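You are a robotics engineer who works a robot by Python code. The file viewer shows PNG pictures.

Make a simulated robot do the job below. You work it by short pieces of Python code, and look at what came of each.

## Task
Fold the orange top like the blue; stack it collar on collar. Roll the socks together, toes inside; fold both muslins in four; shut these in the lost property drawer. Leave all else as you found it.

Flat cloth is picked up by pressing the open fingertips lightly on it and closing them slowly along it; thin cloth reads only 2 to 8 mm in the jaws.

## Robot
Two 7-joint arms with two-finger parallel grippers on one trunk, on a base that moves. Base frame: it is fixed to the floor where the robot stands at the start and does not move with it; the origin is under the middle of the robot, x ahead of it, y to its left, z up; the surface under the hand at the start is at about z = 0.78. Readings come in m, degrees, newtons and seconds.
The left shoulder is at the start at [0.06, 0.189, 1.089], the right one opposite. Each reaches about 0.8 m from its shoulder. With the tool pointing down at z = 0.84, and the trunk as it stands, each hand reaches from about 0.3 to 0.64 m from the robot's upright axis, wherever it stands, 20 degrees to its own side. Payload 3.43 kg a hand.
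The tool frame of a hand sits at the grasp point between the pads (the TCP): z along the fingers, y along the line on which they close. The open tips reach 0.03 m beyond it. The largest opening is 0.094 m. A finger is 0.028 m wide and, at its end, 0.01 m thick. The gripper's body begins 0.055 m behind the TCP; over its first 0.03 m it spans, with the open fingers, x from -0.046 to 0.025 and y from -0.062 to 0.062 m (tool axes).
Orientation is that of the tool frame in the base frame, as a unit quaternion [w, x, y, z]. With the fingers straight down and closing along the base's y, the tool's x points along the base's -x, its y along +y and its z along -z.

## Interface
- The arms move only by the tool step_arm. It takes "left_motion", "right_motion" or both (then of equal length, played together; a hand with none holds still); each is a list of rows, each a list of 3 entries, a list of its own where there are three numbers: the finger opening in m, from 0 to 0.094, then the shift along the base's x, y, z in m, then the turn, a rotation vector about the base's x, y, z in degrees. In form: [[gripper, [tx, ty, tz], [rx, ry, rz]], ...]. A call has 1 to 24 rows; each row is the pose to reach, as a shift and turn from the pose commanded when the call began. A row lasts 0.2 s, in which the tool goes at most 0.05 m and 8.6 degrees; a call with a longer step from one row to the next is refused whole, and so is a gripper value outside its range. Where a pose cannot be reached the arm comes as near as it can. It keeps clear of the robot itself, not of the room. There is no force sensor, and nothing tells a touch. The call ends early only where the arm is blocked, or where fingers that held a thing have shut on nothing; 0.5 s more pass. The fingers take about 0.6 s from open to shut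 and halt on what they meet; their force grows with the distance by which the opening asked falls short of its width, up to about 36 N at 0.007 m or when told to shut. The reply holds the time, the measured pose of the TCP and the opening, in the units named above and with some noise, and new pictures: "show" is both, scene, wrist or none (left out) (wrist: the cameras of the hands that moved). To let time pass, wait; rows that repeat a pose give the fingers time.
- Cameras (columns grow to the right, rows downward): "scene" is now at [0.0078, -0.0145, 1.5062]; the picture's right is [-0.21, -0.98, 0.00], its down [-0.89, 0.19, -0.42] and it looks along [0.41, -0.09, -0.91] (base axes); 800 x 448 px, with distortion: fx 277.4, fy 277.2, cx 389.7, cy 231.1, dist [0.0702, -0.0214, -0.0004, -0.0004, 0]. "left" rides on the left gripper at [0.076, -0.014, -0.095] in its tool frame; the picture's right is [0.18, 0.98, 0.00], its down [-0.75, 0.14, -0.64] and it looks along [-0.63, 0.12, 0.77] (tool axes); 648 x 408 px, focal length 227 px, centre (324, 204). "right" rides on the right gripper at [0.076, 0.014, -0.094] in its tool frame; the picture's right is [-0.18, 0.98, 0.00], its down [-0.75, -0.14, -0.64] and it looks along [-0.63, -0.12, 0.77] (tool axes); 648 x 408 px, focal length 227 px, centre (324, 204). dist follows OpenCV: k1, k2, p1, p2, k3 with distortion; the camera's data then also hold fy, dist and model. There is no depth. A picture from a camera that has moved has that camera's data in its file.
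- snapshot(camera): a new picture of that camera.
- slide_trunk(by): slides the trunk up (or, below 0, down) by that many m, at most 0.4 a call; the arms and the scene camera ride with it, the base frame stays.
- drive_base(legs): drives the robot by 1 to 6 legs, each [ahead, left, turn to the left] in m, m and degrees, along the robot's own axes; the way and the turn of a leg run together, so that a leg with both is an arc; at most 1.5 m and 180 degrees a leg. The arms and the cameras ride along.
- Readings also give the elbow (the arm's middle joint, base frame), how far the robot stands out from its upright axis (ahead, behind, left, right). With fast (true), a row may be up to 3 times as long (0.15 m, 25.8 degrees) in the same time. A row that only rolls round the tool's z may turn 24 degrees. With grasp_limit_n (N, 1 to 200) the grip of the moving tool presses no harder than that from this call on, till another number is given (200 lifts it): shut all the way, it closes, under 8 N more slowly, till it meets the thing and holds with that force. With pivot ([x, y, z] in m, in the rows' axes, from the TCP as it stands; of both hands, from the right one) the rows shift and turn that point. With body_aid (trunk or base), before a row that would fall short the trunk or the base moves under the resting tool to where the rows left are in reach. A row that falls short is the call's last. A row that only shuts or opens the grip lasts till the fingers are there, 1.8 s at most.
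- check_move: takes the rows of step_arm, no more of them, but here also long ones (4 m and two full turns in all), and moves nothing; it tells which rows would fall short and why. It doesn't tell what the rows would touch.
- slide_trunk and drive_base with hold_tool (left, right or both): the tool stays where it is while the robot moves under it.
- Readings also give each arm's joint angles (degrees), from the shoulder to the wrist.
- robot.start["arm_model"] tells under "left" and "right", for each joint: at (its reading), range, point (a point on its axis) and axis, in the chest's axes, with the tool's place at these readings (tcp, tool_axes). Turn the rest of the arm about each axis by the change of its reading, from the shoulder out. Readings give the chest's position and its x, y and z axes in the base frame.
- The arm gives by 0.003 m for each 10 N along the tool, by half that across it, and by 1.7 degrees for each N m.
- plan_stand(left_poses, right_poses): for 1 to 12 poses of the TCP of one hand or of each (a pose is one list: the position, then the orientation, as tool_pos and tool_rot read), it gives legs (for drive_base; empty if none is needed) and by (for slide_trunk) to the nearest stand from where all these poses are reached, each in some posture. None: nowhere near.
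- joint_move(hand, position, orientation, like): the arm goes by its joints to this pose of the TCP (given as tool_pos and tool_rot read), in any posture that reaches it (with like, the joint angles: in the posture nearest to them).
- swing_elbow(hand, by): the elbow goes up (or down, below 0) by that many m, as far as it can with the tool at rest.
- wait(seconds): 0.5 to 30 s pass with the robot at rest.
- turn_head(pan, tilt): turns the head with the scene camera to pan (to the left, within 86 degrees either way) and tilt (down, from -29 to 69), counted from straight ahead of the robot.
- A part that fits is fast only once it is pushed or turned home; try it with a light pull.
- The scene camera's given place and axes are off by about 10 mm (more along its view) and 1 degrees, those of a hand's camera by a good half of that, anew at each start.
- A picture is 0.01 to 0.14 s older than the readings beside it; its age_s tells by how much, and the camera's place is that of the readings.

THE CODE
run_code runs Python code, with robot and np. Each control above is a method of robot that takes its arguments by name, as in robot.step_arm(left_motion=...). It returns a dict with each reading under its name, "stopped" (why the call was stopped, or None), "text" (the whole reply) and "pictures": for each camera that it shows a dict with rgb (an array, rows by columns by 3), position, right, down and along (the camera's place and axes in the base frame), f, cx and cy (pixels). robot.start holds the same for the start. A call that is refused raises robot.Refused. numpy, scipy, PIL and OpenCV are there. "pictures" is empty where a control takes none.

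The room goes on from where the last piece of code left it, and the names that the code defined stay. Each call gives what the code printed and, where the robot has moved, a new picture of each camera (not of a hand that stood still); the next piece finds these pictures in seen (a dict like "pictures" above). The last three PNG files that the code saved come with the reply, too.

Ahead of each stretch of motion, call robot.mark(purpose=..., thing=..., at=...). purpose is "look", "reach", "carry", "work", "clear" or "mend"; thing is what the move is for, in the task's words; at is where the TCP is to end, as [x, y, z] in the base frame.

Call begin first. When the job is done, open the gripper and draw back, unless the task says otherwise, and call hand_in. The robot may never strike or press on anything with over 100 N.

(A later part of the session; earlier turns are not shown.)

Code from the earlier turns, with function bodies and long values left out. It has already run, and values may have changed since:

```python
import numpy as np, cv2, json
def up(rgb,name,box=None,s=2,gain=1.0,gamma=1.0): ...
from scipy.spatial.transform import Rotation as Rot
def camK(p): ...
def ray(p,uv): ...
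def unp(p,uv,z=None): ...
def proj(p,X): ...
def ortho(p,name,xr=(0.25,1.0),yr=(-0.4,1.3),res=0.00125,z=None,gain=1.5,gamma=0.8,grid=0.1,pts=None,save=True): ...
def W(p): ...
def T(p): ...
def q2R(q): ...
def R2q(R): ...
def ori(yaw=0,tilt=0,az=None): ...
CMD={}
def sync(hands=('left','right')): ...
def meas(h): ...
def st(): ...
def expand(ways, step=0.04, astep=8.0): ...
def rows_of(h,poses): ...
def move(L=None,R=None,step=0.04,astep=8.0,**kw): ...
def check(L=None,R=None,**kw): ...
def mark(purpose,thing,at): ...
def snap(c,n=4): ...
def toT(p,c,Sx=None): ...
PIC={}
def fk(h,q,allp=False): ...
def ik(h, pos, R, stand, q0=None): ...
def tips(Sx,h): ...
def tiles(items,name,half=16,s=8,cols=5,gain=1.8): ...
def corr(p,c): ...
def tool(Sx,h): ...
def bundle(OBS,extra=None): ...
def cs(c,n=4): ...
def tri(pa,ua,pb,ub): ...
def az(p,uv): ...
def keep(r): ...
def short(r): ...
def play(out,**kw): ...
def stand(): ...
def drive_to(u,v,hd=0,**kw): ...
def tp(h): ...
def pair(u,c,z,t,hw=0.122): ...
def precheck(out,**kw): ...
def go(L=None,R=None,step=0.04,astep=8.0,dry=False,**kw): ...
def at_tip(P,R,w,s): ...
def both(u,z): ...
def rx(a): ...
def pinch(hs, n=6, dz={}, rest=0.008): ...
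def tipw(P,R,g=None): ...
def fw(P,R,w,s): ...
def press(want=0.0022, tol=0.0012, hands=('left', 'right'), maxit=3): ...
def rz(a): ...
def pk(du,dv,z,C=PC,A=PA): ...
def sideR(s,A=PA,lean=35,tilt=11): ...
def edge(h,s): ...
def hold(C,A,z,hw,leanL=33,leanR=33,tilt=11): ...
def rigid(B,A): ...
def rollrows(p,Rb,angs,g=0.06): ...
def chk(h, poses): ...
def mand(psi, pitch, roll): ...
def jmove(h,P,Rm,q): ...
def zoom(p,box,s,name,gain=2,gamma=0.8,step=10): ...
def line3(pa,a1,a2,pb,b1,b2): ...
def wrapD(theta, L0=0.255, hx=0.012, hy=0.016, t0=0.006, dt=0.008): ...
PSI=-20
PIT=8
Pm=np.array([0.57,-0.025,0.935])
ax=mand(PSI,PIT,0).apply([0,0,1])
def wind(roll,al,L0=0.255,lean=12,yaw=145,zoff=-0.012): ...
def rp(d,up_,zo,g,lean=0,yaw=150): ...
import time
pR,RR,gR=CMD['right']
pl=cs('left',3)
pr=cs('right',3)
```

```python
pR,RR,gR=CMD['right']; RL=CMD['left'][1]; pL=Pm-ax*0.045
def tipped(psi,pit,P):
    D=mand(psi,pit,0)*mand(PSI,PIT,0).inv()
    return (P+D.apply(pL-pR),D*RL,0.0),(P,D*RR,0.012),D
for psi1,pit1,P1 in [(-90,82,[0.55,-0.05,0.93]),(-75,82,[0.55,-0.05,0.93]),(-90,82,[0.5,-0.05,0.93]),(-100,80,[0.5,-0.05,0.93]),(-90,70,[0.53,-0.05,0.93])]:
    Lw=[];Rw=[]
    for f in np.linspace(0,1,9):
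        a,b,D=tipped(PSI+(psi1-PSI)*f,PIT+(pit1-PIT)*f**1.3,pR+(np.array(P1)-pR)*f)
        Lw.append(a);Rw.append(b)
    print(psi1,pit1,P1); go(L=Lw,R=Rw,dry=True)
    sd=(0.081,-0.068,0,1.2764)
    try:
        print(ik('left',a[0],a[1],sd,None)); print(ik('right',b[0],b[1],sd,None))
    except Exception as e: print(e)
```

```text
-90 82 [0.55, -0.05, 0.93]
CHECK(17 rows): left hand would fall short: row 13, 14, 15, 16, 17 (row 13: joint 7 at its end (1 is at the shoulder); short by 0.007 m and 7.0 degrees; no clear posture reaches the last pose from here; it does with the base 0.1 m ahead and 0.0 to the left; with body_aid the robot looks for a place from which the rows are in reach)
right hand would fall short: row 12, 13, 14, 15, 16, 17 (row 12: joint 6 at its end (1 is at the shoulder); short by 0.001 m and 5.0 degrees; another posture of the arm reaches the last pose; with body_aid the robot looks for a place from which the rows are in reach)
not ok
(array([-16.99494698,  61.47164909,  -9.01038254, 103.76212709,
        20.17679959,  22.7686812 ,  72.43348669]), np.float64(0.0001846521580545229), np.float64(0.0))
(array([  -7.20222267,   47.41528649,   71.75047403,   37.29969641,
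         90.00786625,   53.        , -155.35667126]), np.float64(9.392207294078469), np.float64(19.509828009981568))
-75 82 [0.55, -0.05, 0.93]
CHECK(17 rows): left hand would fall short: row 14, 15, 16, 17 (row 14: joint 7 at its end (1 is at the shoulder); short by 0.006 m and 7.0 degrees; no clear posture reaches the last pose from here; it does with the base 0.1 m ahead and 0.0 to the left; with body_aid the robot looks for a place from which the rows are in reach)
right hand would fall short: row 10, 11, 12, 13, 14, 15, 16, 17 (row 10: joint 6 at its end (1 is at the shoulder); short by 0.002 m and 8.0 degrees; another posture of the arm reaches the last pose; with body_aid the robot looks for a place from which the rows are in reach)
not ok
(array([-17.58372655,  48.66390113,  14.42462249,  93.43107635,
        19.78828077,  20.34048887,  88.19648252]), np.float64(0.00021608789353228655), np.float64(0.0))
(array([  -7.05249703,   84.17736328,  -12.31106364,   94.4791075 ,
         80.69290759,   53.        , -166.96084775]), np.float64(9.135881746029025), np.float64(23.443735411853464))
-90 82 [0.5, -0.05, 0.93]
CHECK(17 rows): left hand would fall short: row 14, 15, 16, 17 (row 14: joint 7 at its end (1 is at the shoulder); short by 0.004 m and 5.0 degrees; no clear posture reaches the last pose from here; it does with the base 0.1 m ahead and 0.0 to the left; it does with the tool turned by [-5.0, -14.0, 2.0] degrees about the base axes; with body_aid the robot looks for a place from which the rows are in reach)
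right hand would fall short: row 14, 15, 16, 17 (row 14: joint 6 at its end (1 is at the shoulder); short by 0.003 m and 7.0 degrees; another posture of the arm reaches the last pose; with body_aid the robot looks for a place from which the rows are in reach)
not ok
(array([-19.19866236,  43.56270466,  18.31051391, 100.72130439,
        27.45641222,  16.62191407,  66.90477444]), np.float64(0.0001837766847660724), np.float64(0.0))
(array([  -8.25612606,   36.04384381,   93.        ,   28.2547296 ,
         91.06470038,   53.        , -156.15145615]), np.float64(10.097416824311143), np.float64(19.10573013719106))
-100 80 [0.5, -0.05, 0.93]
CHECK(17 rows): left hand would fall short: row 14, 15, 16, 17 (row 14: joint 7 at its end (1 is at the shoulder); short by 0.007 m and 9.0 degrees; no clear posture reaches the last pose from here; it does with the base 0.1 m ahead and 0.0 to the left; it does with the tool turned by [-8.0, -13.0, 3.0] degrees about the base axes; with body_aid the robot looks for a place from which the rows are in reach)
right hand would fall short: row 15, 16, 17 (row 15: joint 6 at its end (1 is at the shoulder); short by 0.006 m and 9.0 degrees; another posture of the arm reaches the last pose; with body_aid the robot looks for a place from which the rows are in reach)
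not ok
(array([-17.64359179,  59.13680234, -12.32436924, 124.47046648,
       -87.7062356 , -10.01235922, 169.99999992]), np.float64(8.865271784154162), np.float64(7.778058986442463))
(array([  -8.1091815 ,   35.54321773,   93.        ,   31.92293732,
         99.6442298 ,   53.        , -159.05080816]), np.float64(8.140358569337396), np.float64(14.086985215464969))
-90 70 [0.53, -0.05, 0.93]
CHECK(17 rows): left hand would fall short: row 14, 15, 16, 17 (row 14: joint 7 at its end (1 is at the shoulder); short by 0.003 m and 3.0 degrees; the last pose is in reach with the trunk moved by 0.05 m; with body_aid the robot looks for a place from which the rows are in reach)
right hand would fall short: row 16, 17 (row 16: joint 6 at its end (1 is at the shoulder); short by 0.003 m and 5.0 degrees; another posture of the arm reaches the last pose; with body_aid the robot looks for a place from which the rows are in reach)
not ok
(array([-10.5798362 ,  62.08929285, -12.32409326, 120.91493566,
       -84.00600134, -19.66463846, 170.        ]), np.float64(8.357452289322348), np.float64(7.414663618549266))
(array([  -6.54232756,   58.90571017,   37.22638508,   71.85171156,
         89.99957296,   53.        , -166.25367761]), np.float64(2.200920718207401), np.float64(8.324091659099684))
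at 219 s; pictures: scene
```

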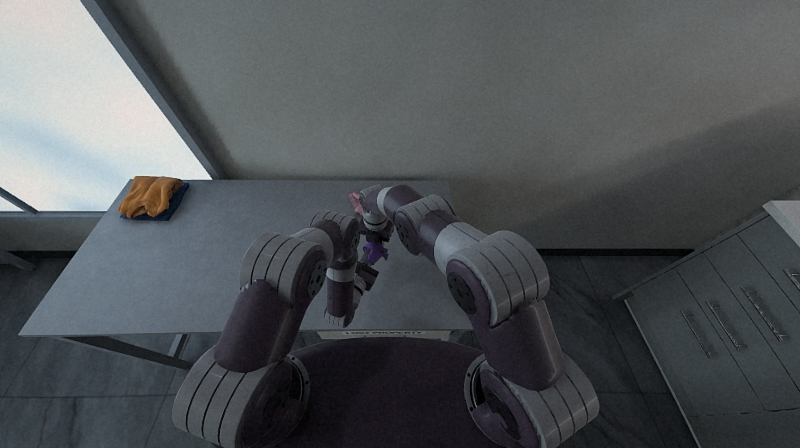

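```python
def tipped(psi,pit,P,dr=0):
    D=mand(psi,pit,0)*mand(PSI,PIT,0).inv()
    return (P+D.apply(pL-pR),D*RL*Rot.from_euler('z',dr,degrees=True),0.0),(P,D*RR,0.012),D
def tippath(psi1,pit1,P1,dr,pw=1.3,n=9):
    Lw=[];Rw=[]
    for f in np.linspace(0,1,n):
        a,b,D=tipped(PSI+(psi1-PSI)*f,PIT+(pit1-PIT)*f**pw,pR+(np.array(P1)-pR)*f,dr*f)
        Lw.append(a);Rw.append(b)
    return Lw,Rw,D
def chk(out):
    n=len(next(iter(out.values())))
    idx=list(range(n)) if n<=24 else sorted(set(np.round(np.linspace(0,n-1,24)).astype(int)))
    r=robot.check_move(**{h+'_motion':rows_of(h,[out[h][i] for i in idx]) for h in out})
    return r['text'].startswith('every row is in reach'),r['text']
import re
t0=time.time()
for psi1 in (-100,-115,-130):
  for pit1 in (65,78):
    for P1 in ([0.52,-0.05,0.93],[0.52,0.06,0.93],[0.45,0.0,0.95]):
        Lw,Rw,D=tippath(psi1,pit1,P1,25)
        out=expand({'left':Lw,'right':Rw}); ok,tx=chk(out)
        print(psi1,pit1,P1,len(out['left']),ok,re.findall(r'(left|right) hand would fall short.*?\((row \d+: [^;(]*)',tx))
print(time.time()-t0)
```

```text
-100 65 [0.52, -0.05, 0.93] 17 True []
-100 65 [0.52, 0.06, 0.93] 17 True []
-100 65 [0.45, 0.0, 0.95] 17 True []
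-100 78 [0.52, -0.05, 0.93] 20 False [('left', 'row 17: joint 7 at its end '), ('right', 'row 17: joint 6, 7 at its end ')]
-100 78 [0.52, 0.06, 0.93] 20 False [('left', 'row 18: joint 7 at its end '), ('right', 'row 20: joint 4, 6 at its end ')]
-100 78 [0.45, 0.0, 0.95] 20 False [('right', 'row 18: joint 6 at its end ')]
-115 65 [0.52, -0.05, 0.93] 20 False [('left', 'row 19: joint 7 at its end ')]
-115 65 [0.52, 0.06, 0.93] 20 True []
-115 65 [0.45, 0.0, 0.95] 20 True []
-115 78 [0.52, -0.05, 0.93] 22 False [('left', 'row 18: joint 7 at its end '), ('right', 'row 21: joint 3, 6 at its end ')]
-115 78 [0.52, 0.06, 0.93] 22 False [('left', 'row 19: joint 7 at its end ')]
-115 78 [0.45, 0.0, 0.95] 22 False [('right', 'row 21: joint 3, 6 at its end ')]
-130 65 [0.52, -0.05, 0.93] 23 False [('left', 'row 20: joint 3, 7 at its end ')]
-130 65 [0.52, 0.06, 0.93] 23 True []
-130 65 [0.45, 0.0, 0.95] 23 False [('right', 'row 22: joint 3, 7 at its end ')]
-130 78 [0.52, -0.05, 0.93] 24 False [('left', 'row 18: joint 7 at its end '), ('right', 'row 23: joint 3, 6 at its end ')]
-130 78 [0.52, 0.06, 0.93] 24 False [('left', 'row 20: joint 3, 7 at its end ')]
-130 78 [0.45, 0.0, 0.95] 24 False [('right', 'row 22: joint 3, 6, 7 at its end ')]
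6.60437536239624
at 219 s; pictures: scene
```

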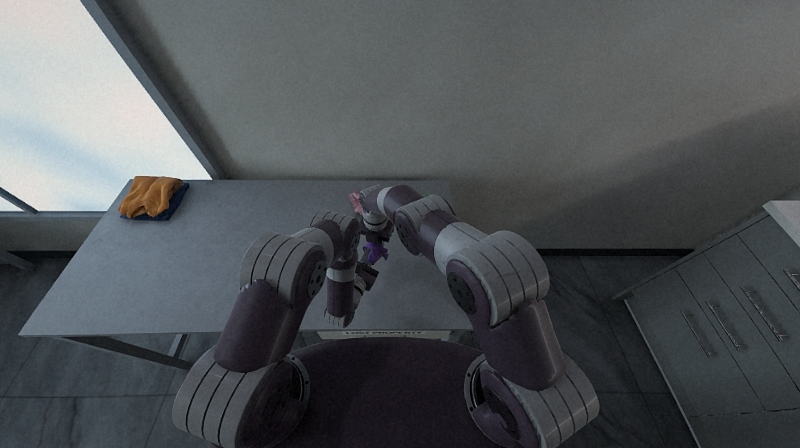

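```python
def tippath2(psi1,pit1,P1,dr,ex,pw=1.3,n=9):
    Lw=[];Rw=[]
    for f in np.linspace(0,1,n):
        ps_=PSI+(psi1-PSI)*f
        a,b,D=tipped(ps_,PIT+(pit1-PIT)*f**pw,pR+(np.array(P1)-pR)*f,dr*f)
        E=Rot.from_rotvec(rz(ps_).apply([0,1,0])*np.radians(ex*f**2))
        tip=a[0]+a[1].apply([0,0,0.035]); Rn=E*a[1]
        Lw.append((tip-Rn.apply([0,0,0.035]),Rn,0.0));Rw.append(b)
    return Lw,Rw,D
for psi1,pit1,P1,dr,ex in [(-100,66,[0.47,0.02,0.94],25,12),(-100,66,[0.45,0.0,0.95],25,12),(-100,70,[0.45,0.02,0.95],25,10),(-100,66,[0.5,0.05,0.93],25,12),(-90,64,[0.46,0.03,0.94],25,14),(-100,66,[0.45,0.04,0.95],15,12)]:
    Lw,Rw,D=tippath2(psi1,pit1,P1,dr,ex)
    a=Lw[-1]; zz=a[1].apply([0,0,1])
    out=expand({'left':Lw+[(a[0]-zz*0.09,)],'right':Rw+[None]}); ok,tx=chk(out)
    print(psi1,pit1,P1,dr,ex,zz.round(2),len(out['left']),ok,re.findall(r'(left|right) hand would fall short.*?\((row \d+: [^;(]*)',tx))
```

```text
-100 66 [0.47, 0.02, 0.94] 25 12 [-0.04 -0.2  -0.98] 23 False [('left', 'row 21: joint 7 at its end ')]
-100 66 [0.45, 0.0, 0.95] 25 12 [-0.04 -0.2  -0.98] 23 False [('left', 'row 21: joint 7 at its end ')]
-100 70 [0.45, 0.02, 0.95] 25 10 [-0.03 -0.17 -0.98] 23 False [('left', 'row 21: joint 7 at its end ')]
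-100 66 [0.5, 0.05, 0.93] 25 12 [-0.04 -0.2  -0.98] 23 False [('left', 'row 20: joint 7 at its end ')]
-90 64 [0.46, 0.03, 0.94] 25 14 [-0.   -0.21 -0.98] 22 False [('left', 'row 20: joint 7 at its end ')]
-100 66 [0.45, 0.04, 0.95] 15 12 [-0.04 -0.2  -0.98] 22 False [('left', 'row 20: joint 7 at its end ')]
at 219 s; pictures: scene
```

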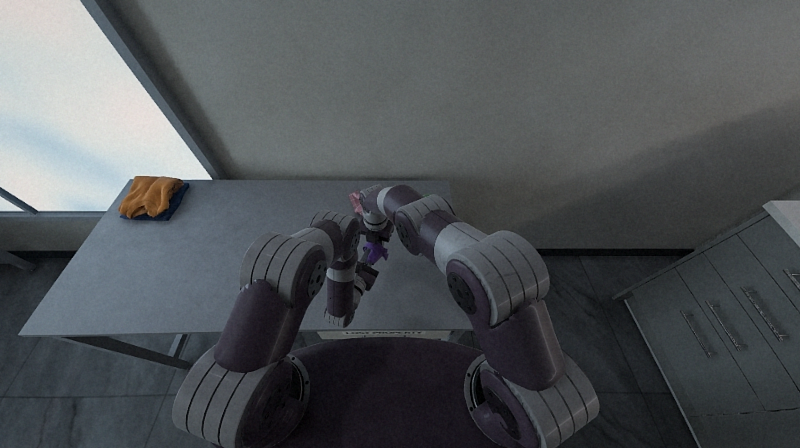

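```python
for psi1,pit1,P1,dr,ex in [(-100,66,[0.47,0.02,0.94],25,12),(-100,66,[0.45,0.0,0.95],25,12),(-100,66,[0.47,0.04,0.95],25,12),(-90,64,[0.46,0.03,0.94],25,14),(-100,66,[0.45,0.04,0.95],15,12)]:
    Lw,Rw,D=tippath2(psi1,pit1,P1,dr,ex)
    a=Lw[-1]; b=Rw[-1]; zz=a[1].apply([0,0,1])
    out=expand({'left':Lw+[(a[0]-zz*0.025,)],'right':Rw+[(b[0]+zz*0.065,)]}); ok,tx=chk(out)
    print(psi1,pit1,P1,dr,ex,zz.round(2),len(out['left']),ok,re.findall(r'(left|right) hand would fall short.*?\((row \d+: [^;(]*)',tx))
```

```text
-100 66 [0.47, 0.02, 0.94] 25 12 [-0.04 -0.2  -0.98] 22 False [('left', 'row 21: joint 7 at its end ')]
-100 66 [0.45, 0.0, 0.95] 25 12 [-0.04 -0.2  -0.98] 22 False [('left', 'row 22: joint 7 at its end ')]
-100 66 [0.47, 0.04, 0.95] 25 12 [-0.04 -0.2  -0.98] 22 False [('left', 'row 21: joint 7 at its end ')]
-90 64 [0.46, 0.03, 0.94] 25 14 [-0.   -0.21 -0.98] 21 True []
-100 66 [0.45, 0.04, 0.95] 15 12 [-0.04 -0.2  -0.98] 21 False [('left', 'row 20: joint 7 at its end ')]
at 219 s; pictures: scene
```

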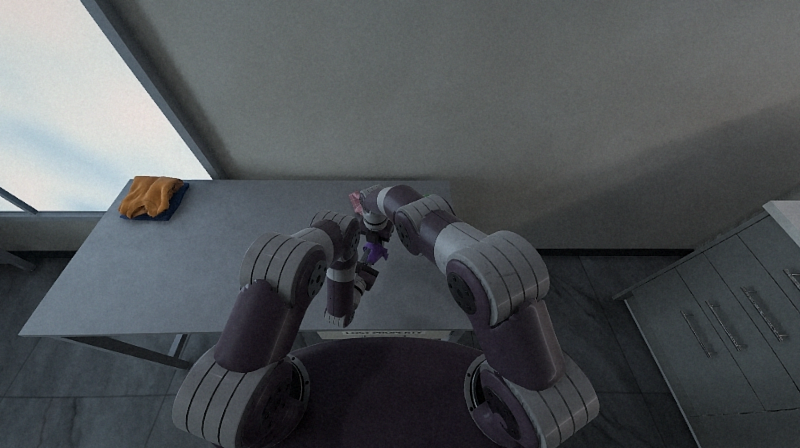

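```python
Lw,Rw,D=tippath2(-90,64,[0.46,0.03,0.94],25,14)
Rw=[(b[0],b[1],0.0) for b in Rw]
mark('work','socks',Rw[-1][0])
go(L=Lw,R=Rw,astep=6)
st()
pl=cs('left',3); pr=cs('right',3); ps=cs('scene',4)
up(pl['rgb'],'l.png',(180,80,480,300),4,1.6,0.8); up(pr['rgb'],'r.png',(180,70,480,290),4,1.6,0.8)
c=proj(ps,np.array([meas('right')]))[0].astype(int)
zoom(ps,(c[0]-60,c[1]-50,c[0]+60,c[1]+50),8,'s.png')
```

```text
left T [0.4628 0.056  0.9912] err [-0.2  0.1  0.7] z [-0.   -0.21 -0.98] y [-0.76  0.64 -0.13] w 0.0081 [-3.9, 41.7, 14.7, 117.9, -112.0, -13.0, 165.4]
right T [0.4606 0.029  0.9402] err [ 0.6 -1.   0.2] z [ 0.    0.83 -0.56] y [-1. -0. -0.] w 0.0103 [-20.2, 36.5, 82.8, 42.0, 96.9, 51.8, -157.8]
baseT [ 0.081 -0.068] -0.1 chest z 1.2803 head [0.0, 55.0] t 225.0
at 226 s; pictures: scene, right, left, l.png, r.png, s.png
```

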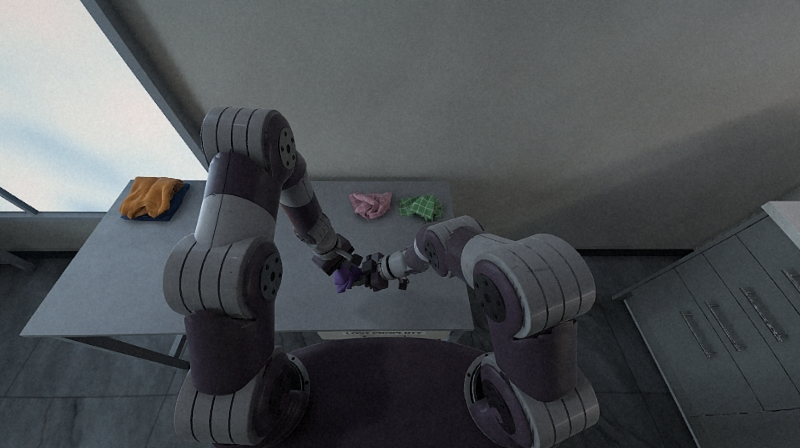

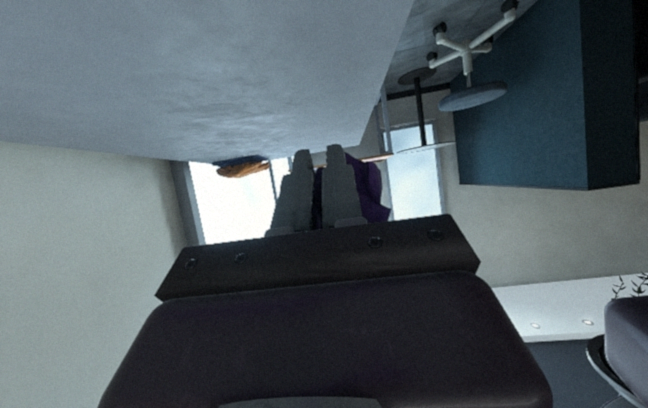

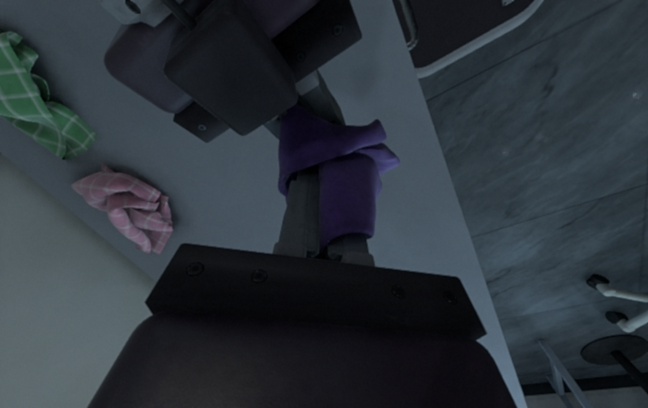

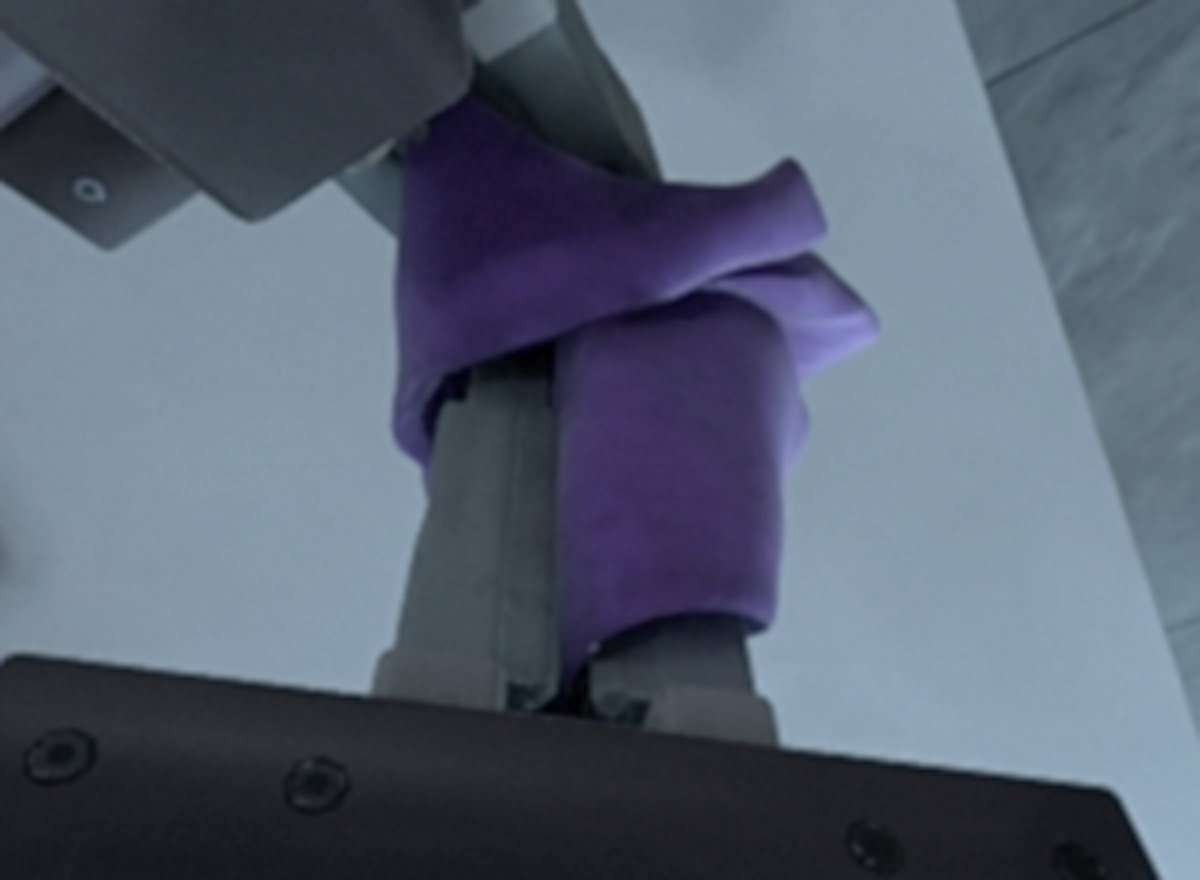

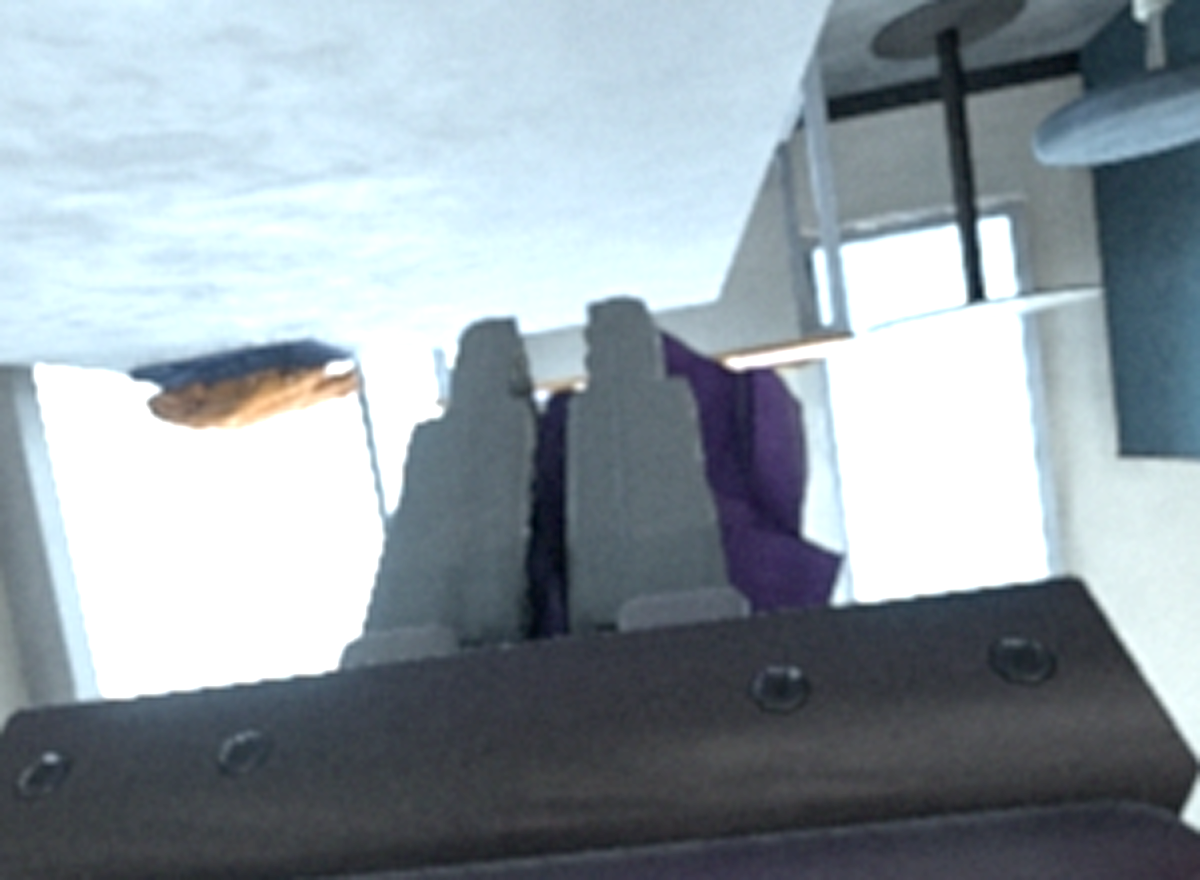

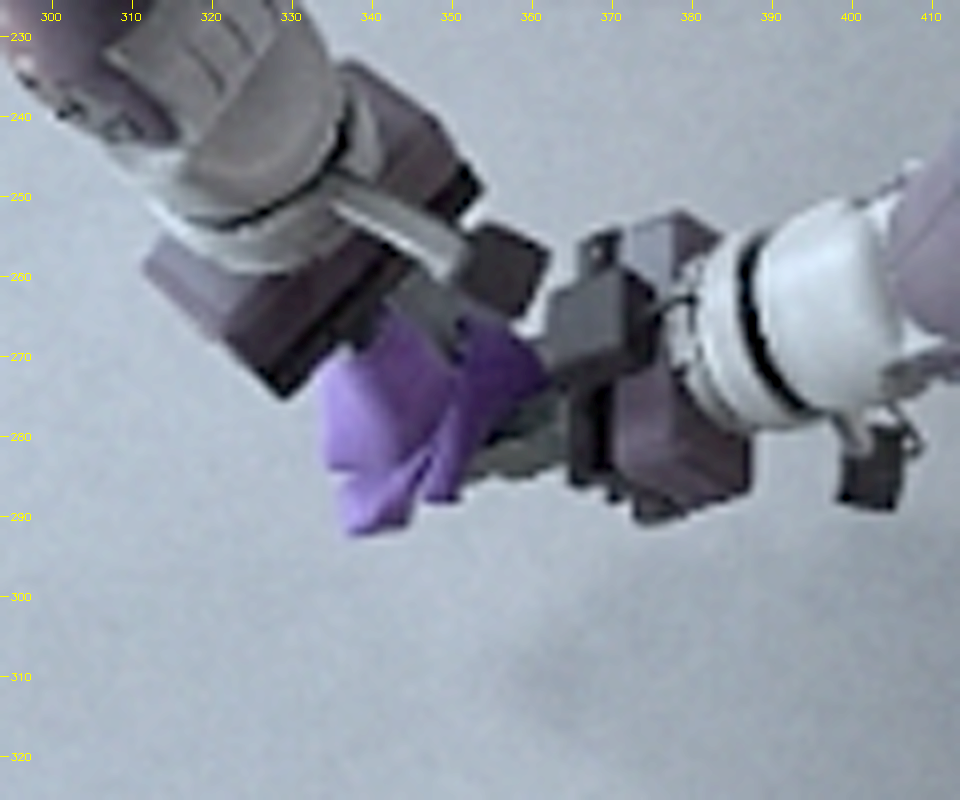

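```python
a=list(CMD['left']); b=list(CMD['right']); zz=a[1].apply([0,0,1])
mark('work','socks',b[0]+zz*0.015)
go(L=[(a[0],None,0.017),(a[0],None,0.017),(a[0],None,0.017),(a[0]-zz*0.002,None,0.017)],R=[None,None,None,(b[0]+zz*0.012,)],step=0.004)
st()
pl=cs('left',3); ps=cs('scene',4)
up(pl['rgb'],'l.png',(180,80,480,300),4,1.6,0.8)
c=proj(ps,np.array([meas('right')]))[0].astype(int)
zoom(ps,(c[0]-60,c[1]-50,c[0]+60,c[1]+50),8,'s.png')
```

```text
left T [0.4624 0.0565 0.9921] err [-0.6  0.1 -0.4] z [-0.   -0.21 -0.98] y [-0.75  0.64 -0.14] w 0.017 [-3.8, 41.8, 14.1, 118.3, -112.7, -13.2, 166.1]
right T [0.4603 0.0269 0.928 ] err [ 0.3 -0.6 -0.3] z [ 0.    0.83 -0.55] y [-1. -0. -0.] w 0.0103 [-19.8, 39.7, 82.2, 40.1, 97.1, 52.0, -158.7]
baseT [ 0.081 -0.068] -0.1 chest z 1.2803 head [0.0, 55.0] t 227.5
at 228 s; pictures: scene, right, left, l.png, s.png
```

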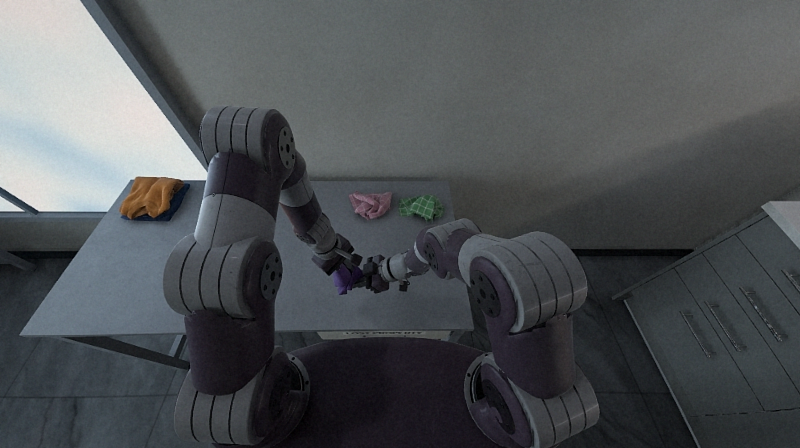

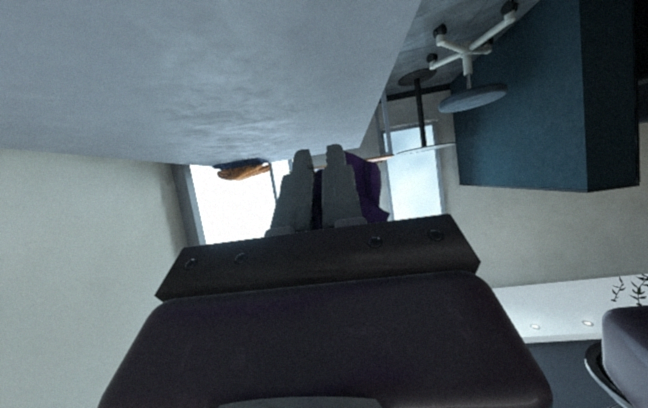

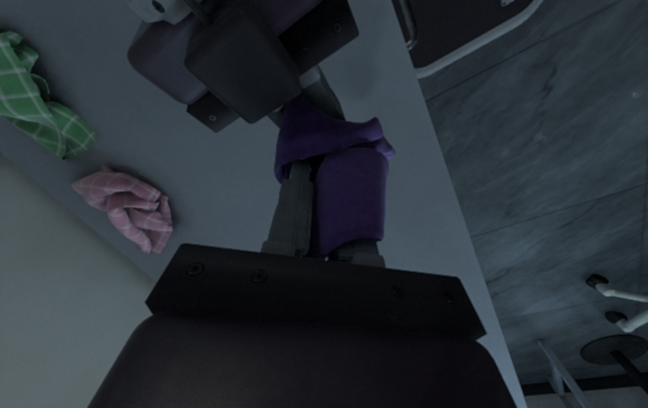

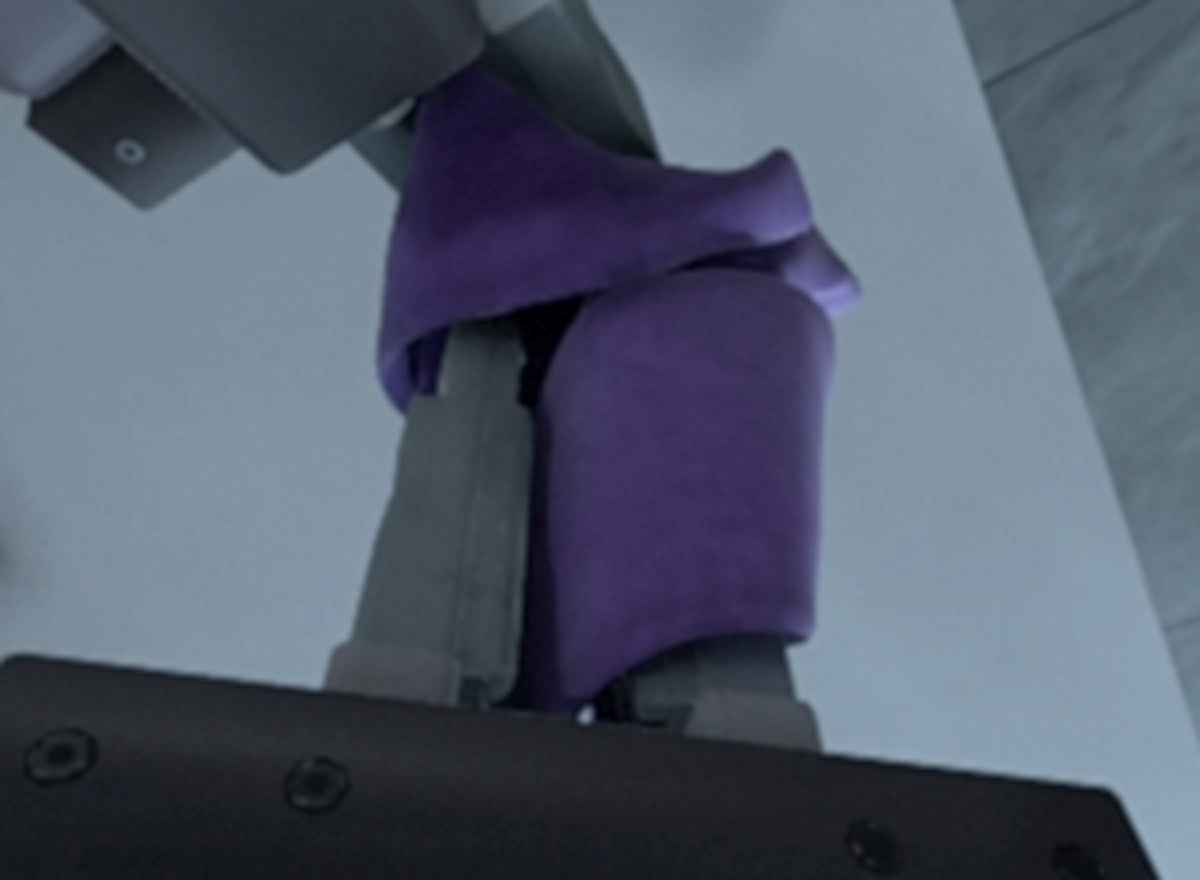

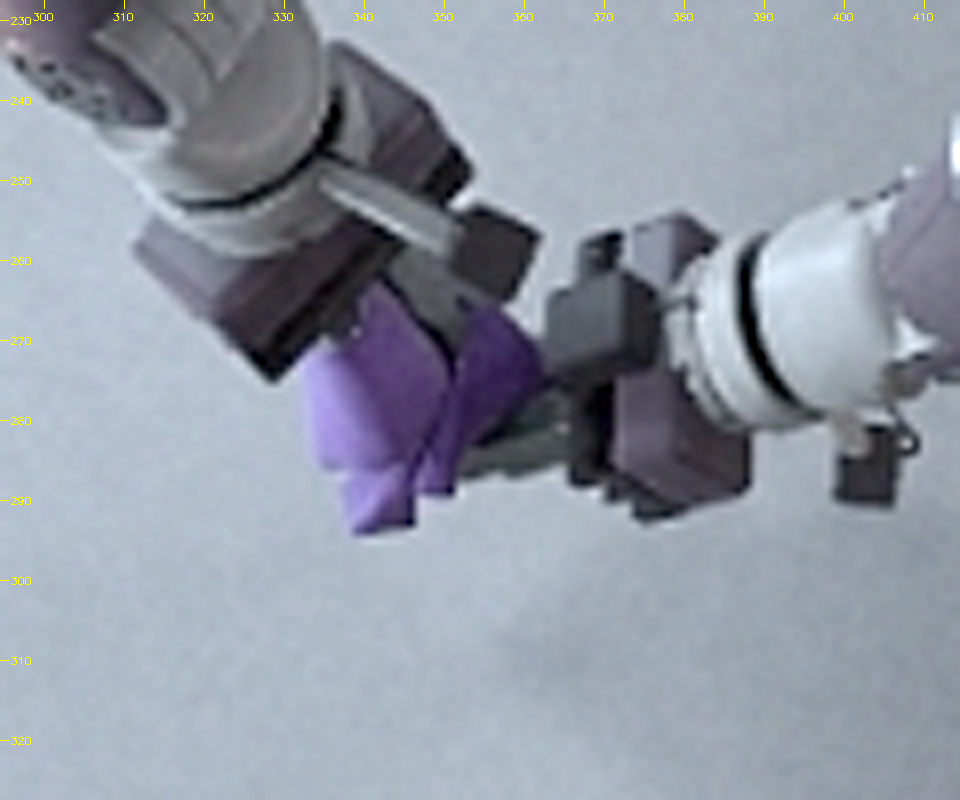

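```python
st()
pl=cs('left',8); ps=cs('scene',8)
up(pl['rgb'],'l.png',(250,100,420,280),6,3.0,0.75)
c=proj(ps,np.array([meas('right')]))[0].astype(int)
zoom(ps,(c[0]-40,c[1]-35,c[0]+25,c[1]+25),14,'s.png')
print({h:(CMD[h][0].round(4),CMD[h][2]) for h in CMD})
print(list(PIC.keys()) if isinstance(PIC,dict) else len(PIC))
```

```text
left T [0.4624 0.0565 0.9921] err [-0.6  0.1 -0.4] z [-0.   -0.21 -0.98] y [-0.75  0.64 -0.14] w 0.017 [-3.8, 41.8, 14.1, 118.3, -112.7, -13.2, 166.1]
right T [0.4603 0.0269 0.928 ] err [ 0.3 -0.6 -0.3] z [ 0.    0.83 -0.55] y [-1. -0. -0.] w 0.0103 [-19.8, 39.7, 82.2, 40.1, 97.1, 52.0, -158.7]
baseT [ 0.081 -0.068] -0.1 chest z 1.2803 head [0.0, 55.0] t 227.5
{'left': (array([0.463 , 0.0563, 0.9925]), 0.017), 'right': (array([0.46  , 0.0275, 0.9283]), 0.0)}
['0scene', '0right', '0left', '1scene', '1left', '1right', '2left', '2scene', '3scene']
at 231 s; pictures: l.png, s.png
```

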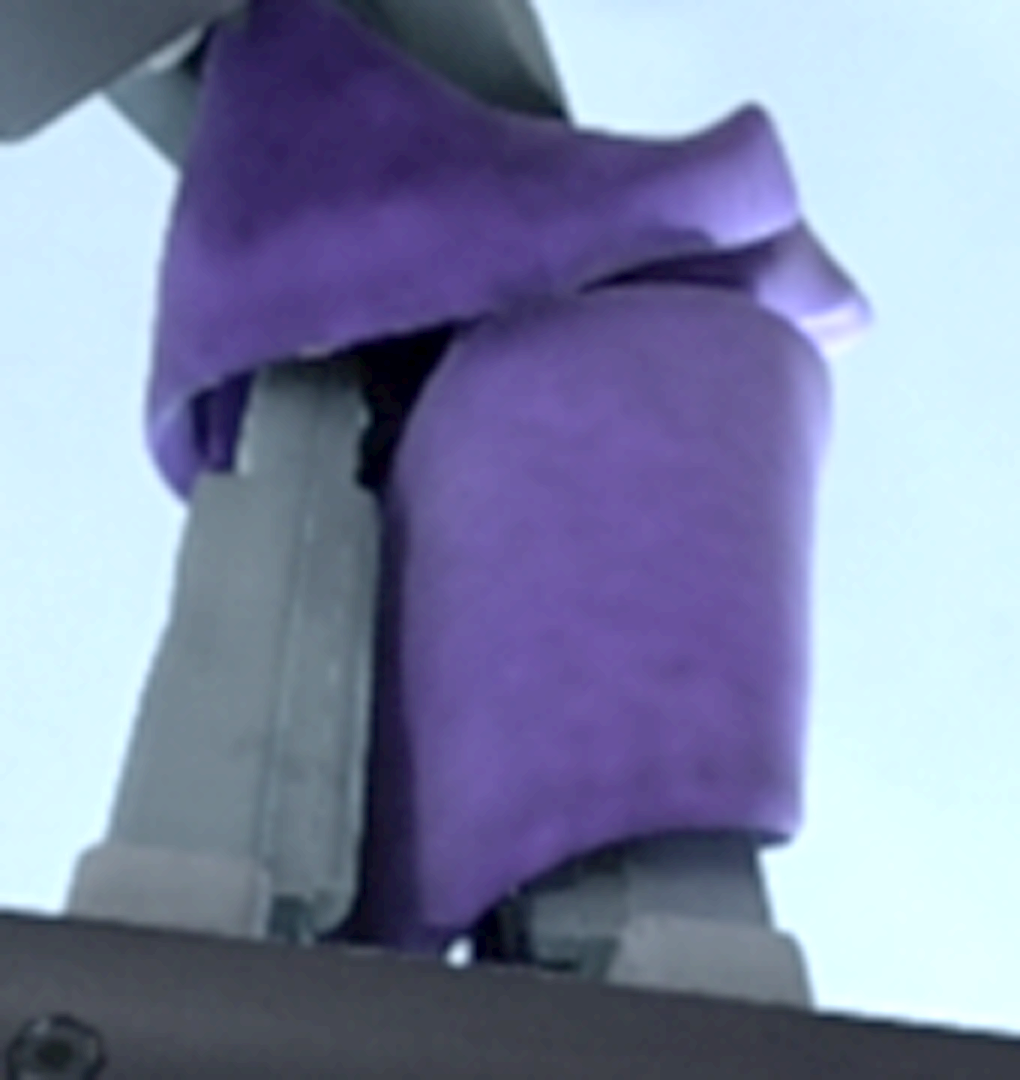

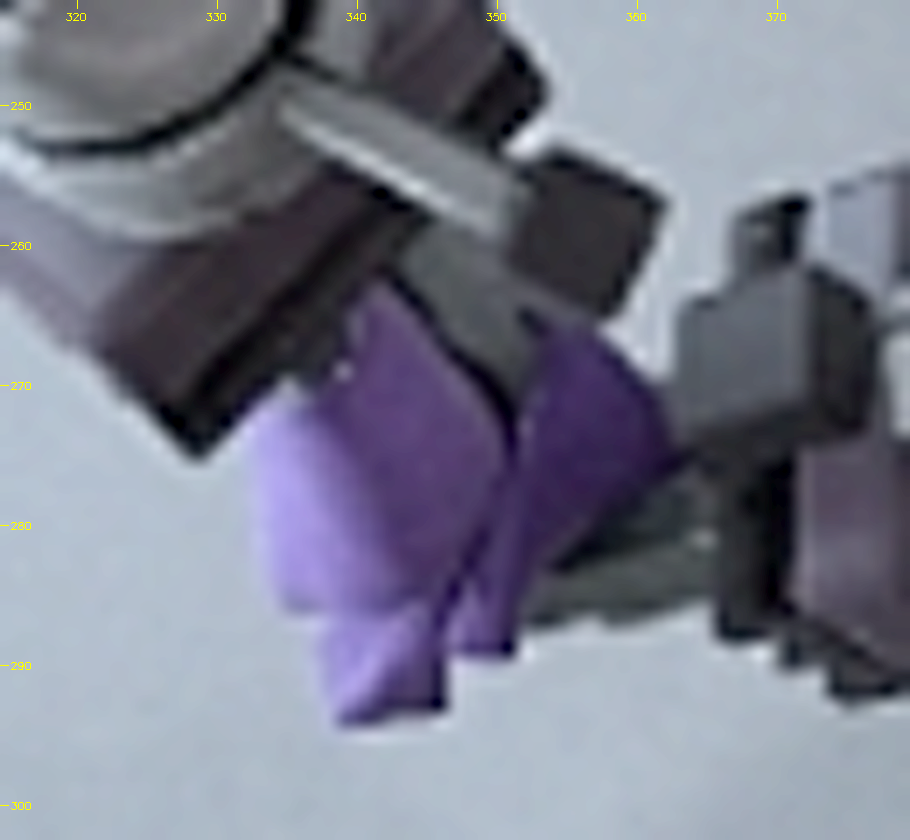

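```python
import linecache
fn=rp.__code__.co_filename; print(fn)
pre=re.sub(r'\d+','',fn)
ks=[k for k in linecache.cache if re.sub(r'\d+','',k)==pre]
print(len(ks),ks[-3:])
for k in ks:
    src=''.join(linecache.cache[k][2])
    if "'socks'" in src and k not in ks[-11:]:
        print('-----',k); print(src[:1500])
```

```text
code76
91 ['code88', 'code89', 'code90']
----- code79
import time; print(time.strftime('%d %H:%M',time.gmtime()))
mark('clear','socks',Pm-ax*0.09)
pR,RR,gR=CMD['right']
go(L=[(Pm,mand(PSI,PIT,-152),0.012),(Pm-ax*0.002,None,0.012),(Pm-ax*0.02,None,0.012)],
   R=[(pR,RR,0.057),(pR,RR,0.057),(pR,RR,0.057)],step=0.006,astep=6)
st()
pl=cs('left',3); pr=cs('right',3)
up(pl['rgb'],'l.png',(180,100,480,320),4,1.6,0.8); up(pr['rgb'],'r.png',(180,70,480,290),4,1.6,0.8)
at 231 s; pictures: none, as the robot has not moved
```

```python
a=list(CMD['left']); b=list(CMD['right']); zr=b[1].apply([0,0,1])
mark('mend','socks',[0.54,-0.03,1.0])
go(L=[(None,None,0.0),(None,None,0.0)])
def mw(p0,q0,p1,q1,n,g=0.0):
    return [(np.array(p0)+(np.array(p1)-np.array(p0))*f,mand(*(np.array(q0)+(np.array(q1)-np.array(q0))*f)),g) for f in np.linspace(0,1,n+1)[1:]]
print(np.degrees((mand(-90,78,-139)*a[1].inv()).magnitude()))
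Lw=[None,None,(a[0]+[0,0.005,0.0],)]+mw(a[0],(-90,78,-139),[0.54,0.0,1.0],(-25,42,-95),4)
Rw=[(b[0],None,0.05),(b[0]-zr*0.01,None,0.06),(b[0]-zr*0.09,ori(90,45,90),0.06)]+[([0.46+0.02*f,-0.05-0.24*f,0.98+0.02*f],ori(90-30*f,45*(1-f),90),0.06) for f in (0.25,0.5,0.75,1)]
go(L=Lw,R=Rw,step=0.03,astep=7)
st()
pl=cs('left',3); ps=cs('scene',4)
up(pl['rgb'],'l.png',(100,30,550,330),3,2.0,0.8)
c=proj(ps,np.array([meas('left')]))[0].astype(int)
zoom(ps,(c[0]-50,c[1]-35,c[0]+60,c[1]+65),8,'s.png')
```

```text
1.4190496586727435e-14
left T [ 5.393e-01 -7.000e-04  9.997e-01] err [-0.7 -0.7 -0.3] z [ 0.67 -0.31 -0.67] y [-0.64  0.21 -0.74] w 0.0084 [-12.5, 22.6, 63.2, 92.9, -12.7, -46.6, 95.2]
right T [ 0.4807 -0.2916  1.0008] err [ 0.7 -1.6  0.8] z [ 0.  0. -1.] y [-0.87  0.5  -0.  ] w 0.0602 [5.8, 21.6, 48.5, 92.0, 0.2, 17.5, -66.1]
baseT [ 0.081 -0.068] -0.1 chest z 1.2841 head [0.0, 55.0] t 240.9
at 241 s; pictures: scene, right, left, l.png, s.png
```

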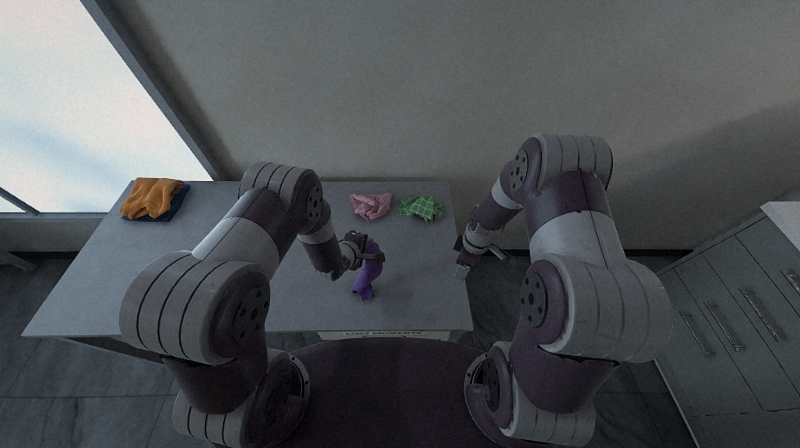

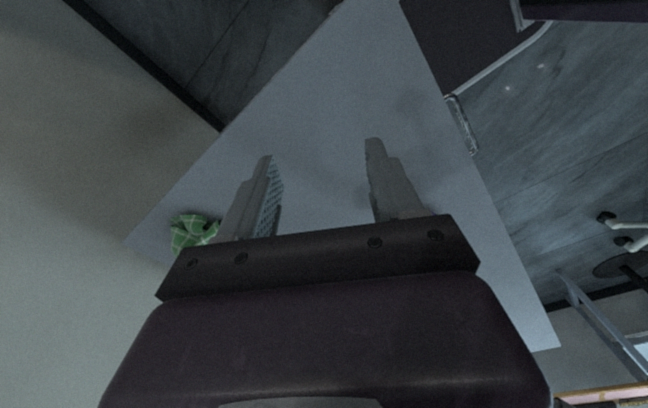

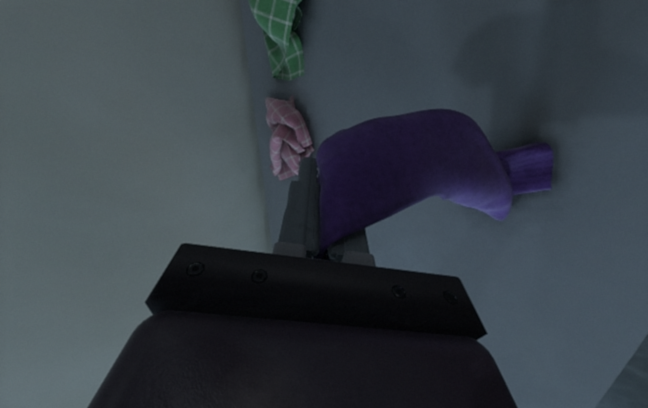

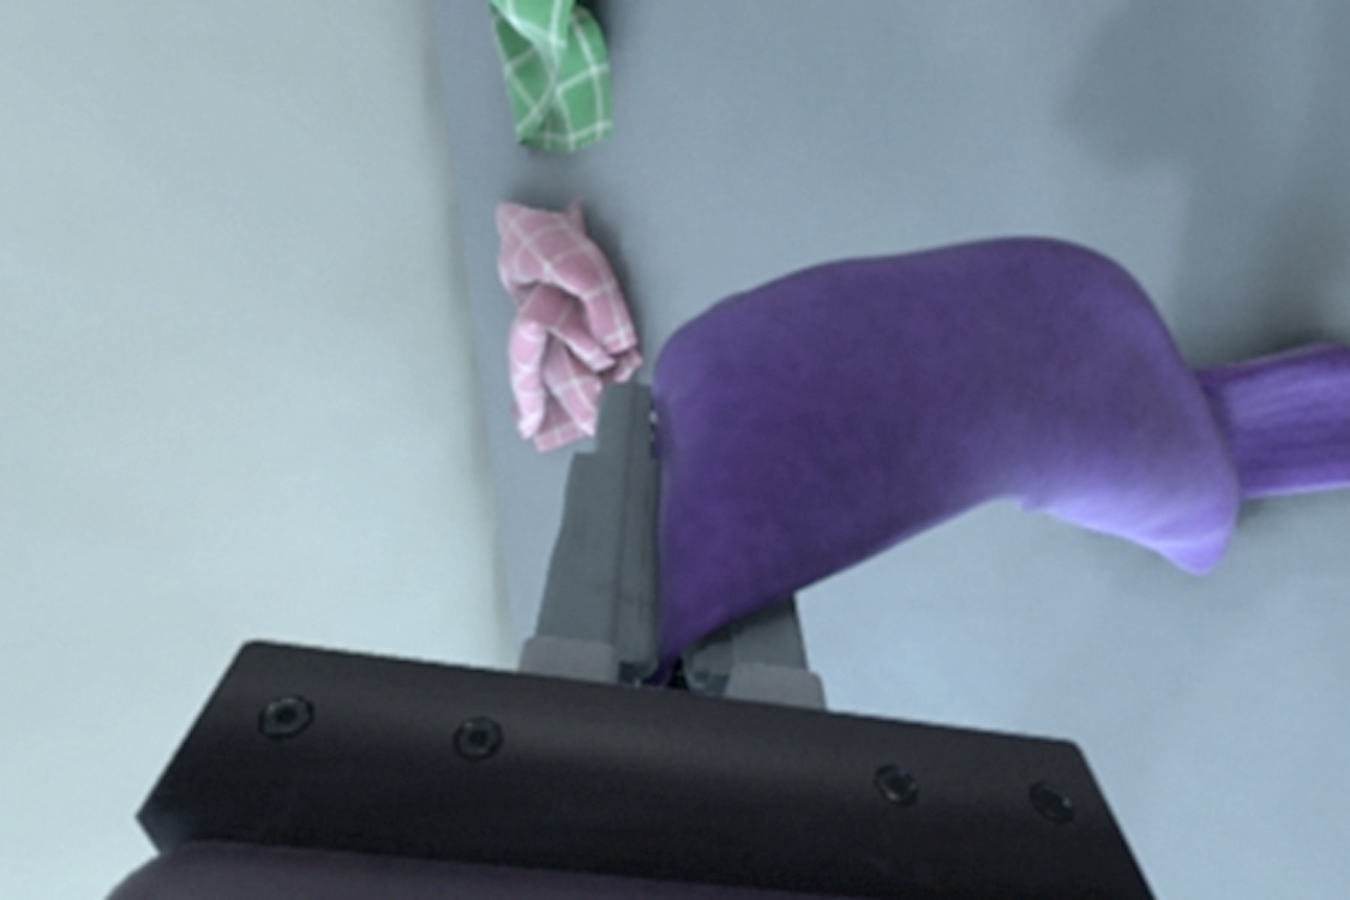

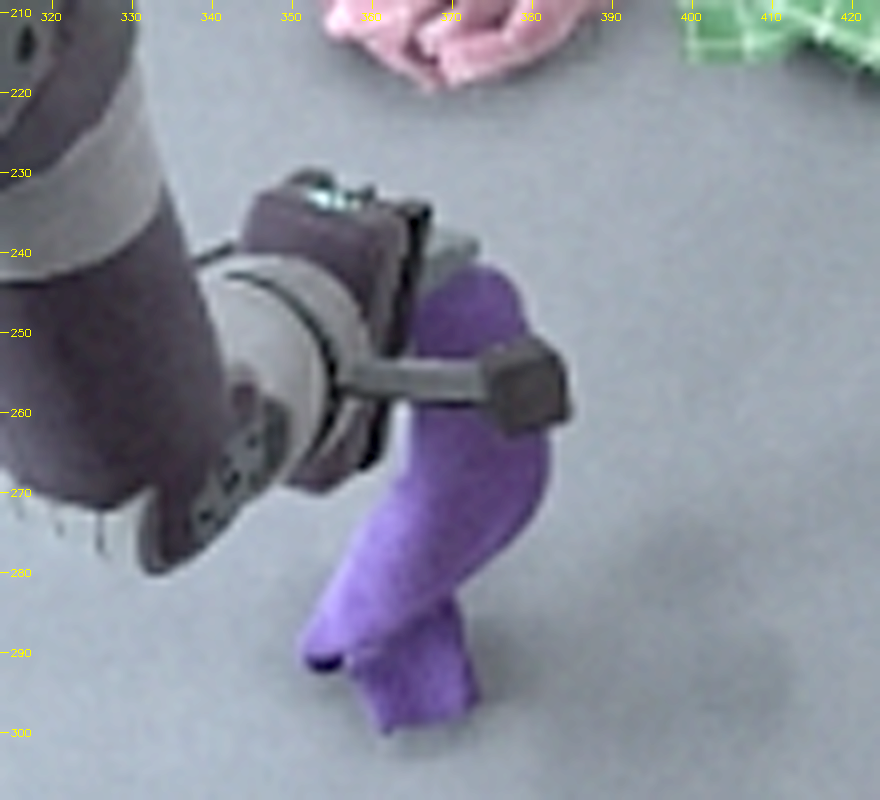

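```python
pl=cs('left',8); ps=cs('scene',10); pr=cs('right',6)
zoom(pl,(400,90,580,240),6,'l.png',gain=2.4,step=20)
zoom(ps,(340,235,395,310),12,'s.png')
up(pr['rgb'],'r.png',None,2,1.8,0.8)
for a_,b_ in [((361.5,299.5),(551,190)),((373.5,297),(550,145)),((352,289),(502,220)),((382,268),(450,110))]:
    print(a_,b_,tri(ps,a_,pl,b_))
print(proj(pr,np.array([[0.5,-0.02,0.8],[0.54,0,1.0]])))
```

```text
(361.5, 299.5) (551, 190) (array([0.44835563, 0.02218414, 0.79324518]), np.float64(0.0042075549517376935))
(373.5, 297) (550, 145) (array([ 0.45995247, -0.01695826,  0.7842126 ]), np.float64(0.004922411193146176))
(352, 289) (502, 220) (array([0.47373891, 0.05199416, 0.82250291]), np.float64(0.0024904623647027443))
(382, 268) (450, 110) (array([ 0.51563673, -0.04841149,  0.89144978]), np.float64(0.0033440224469078006))
[[408.77329525 221.90107956]
 [430.25547917 350.60698203]]
at 243 s; pictures: l.png, s.png, r.png
```

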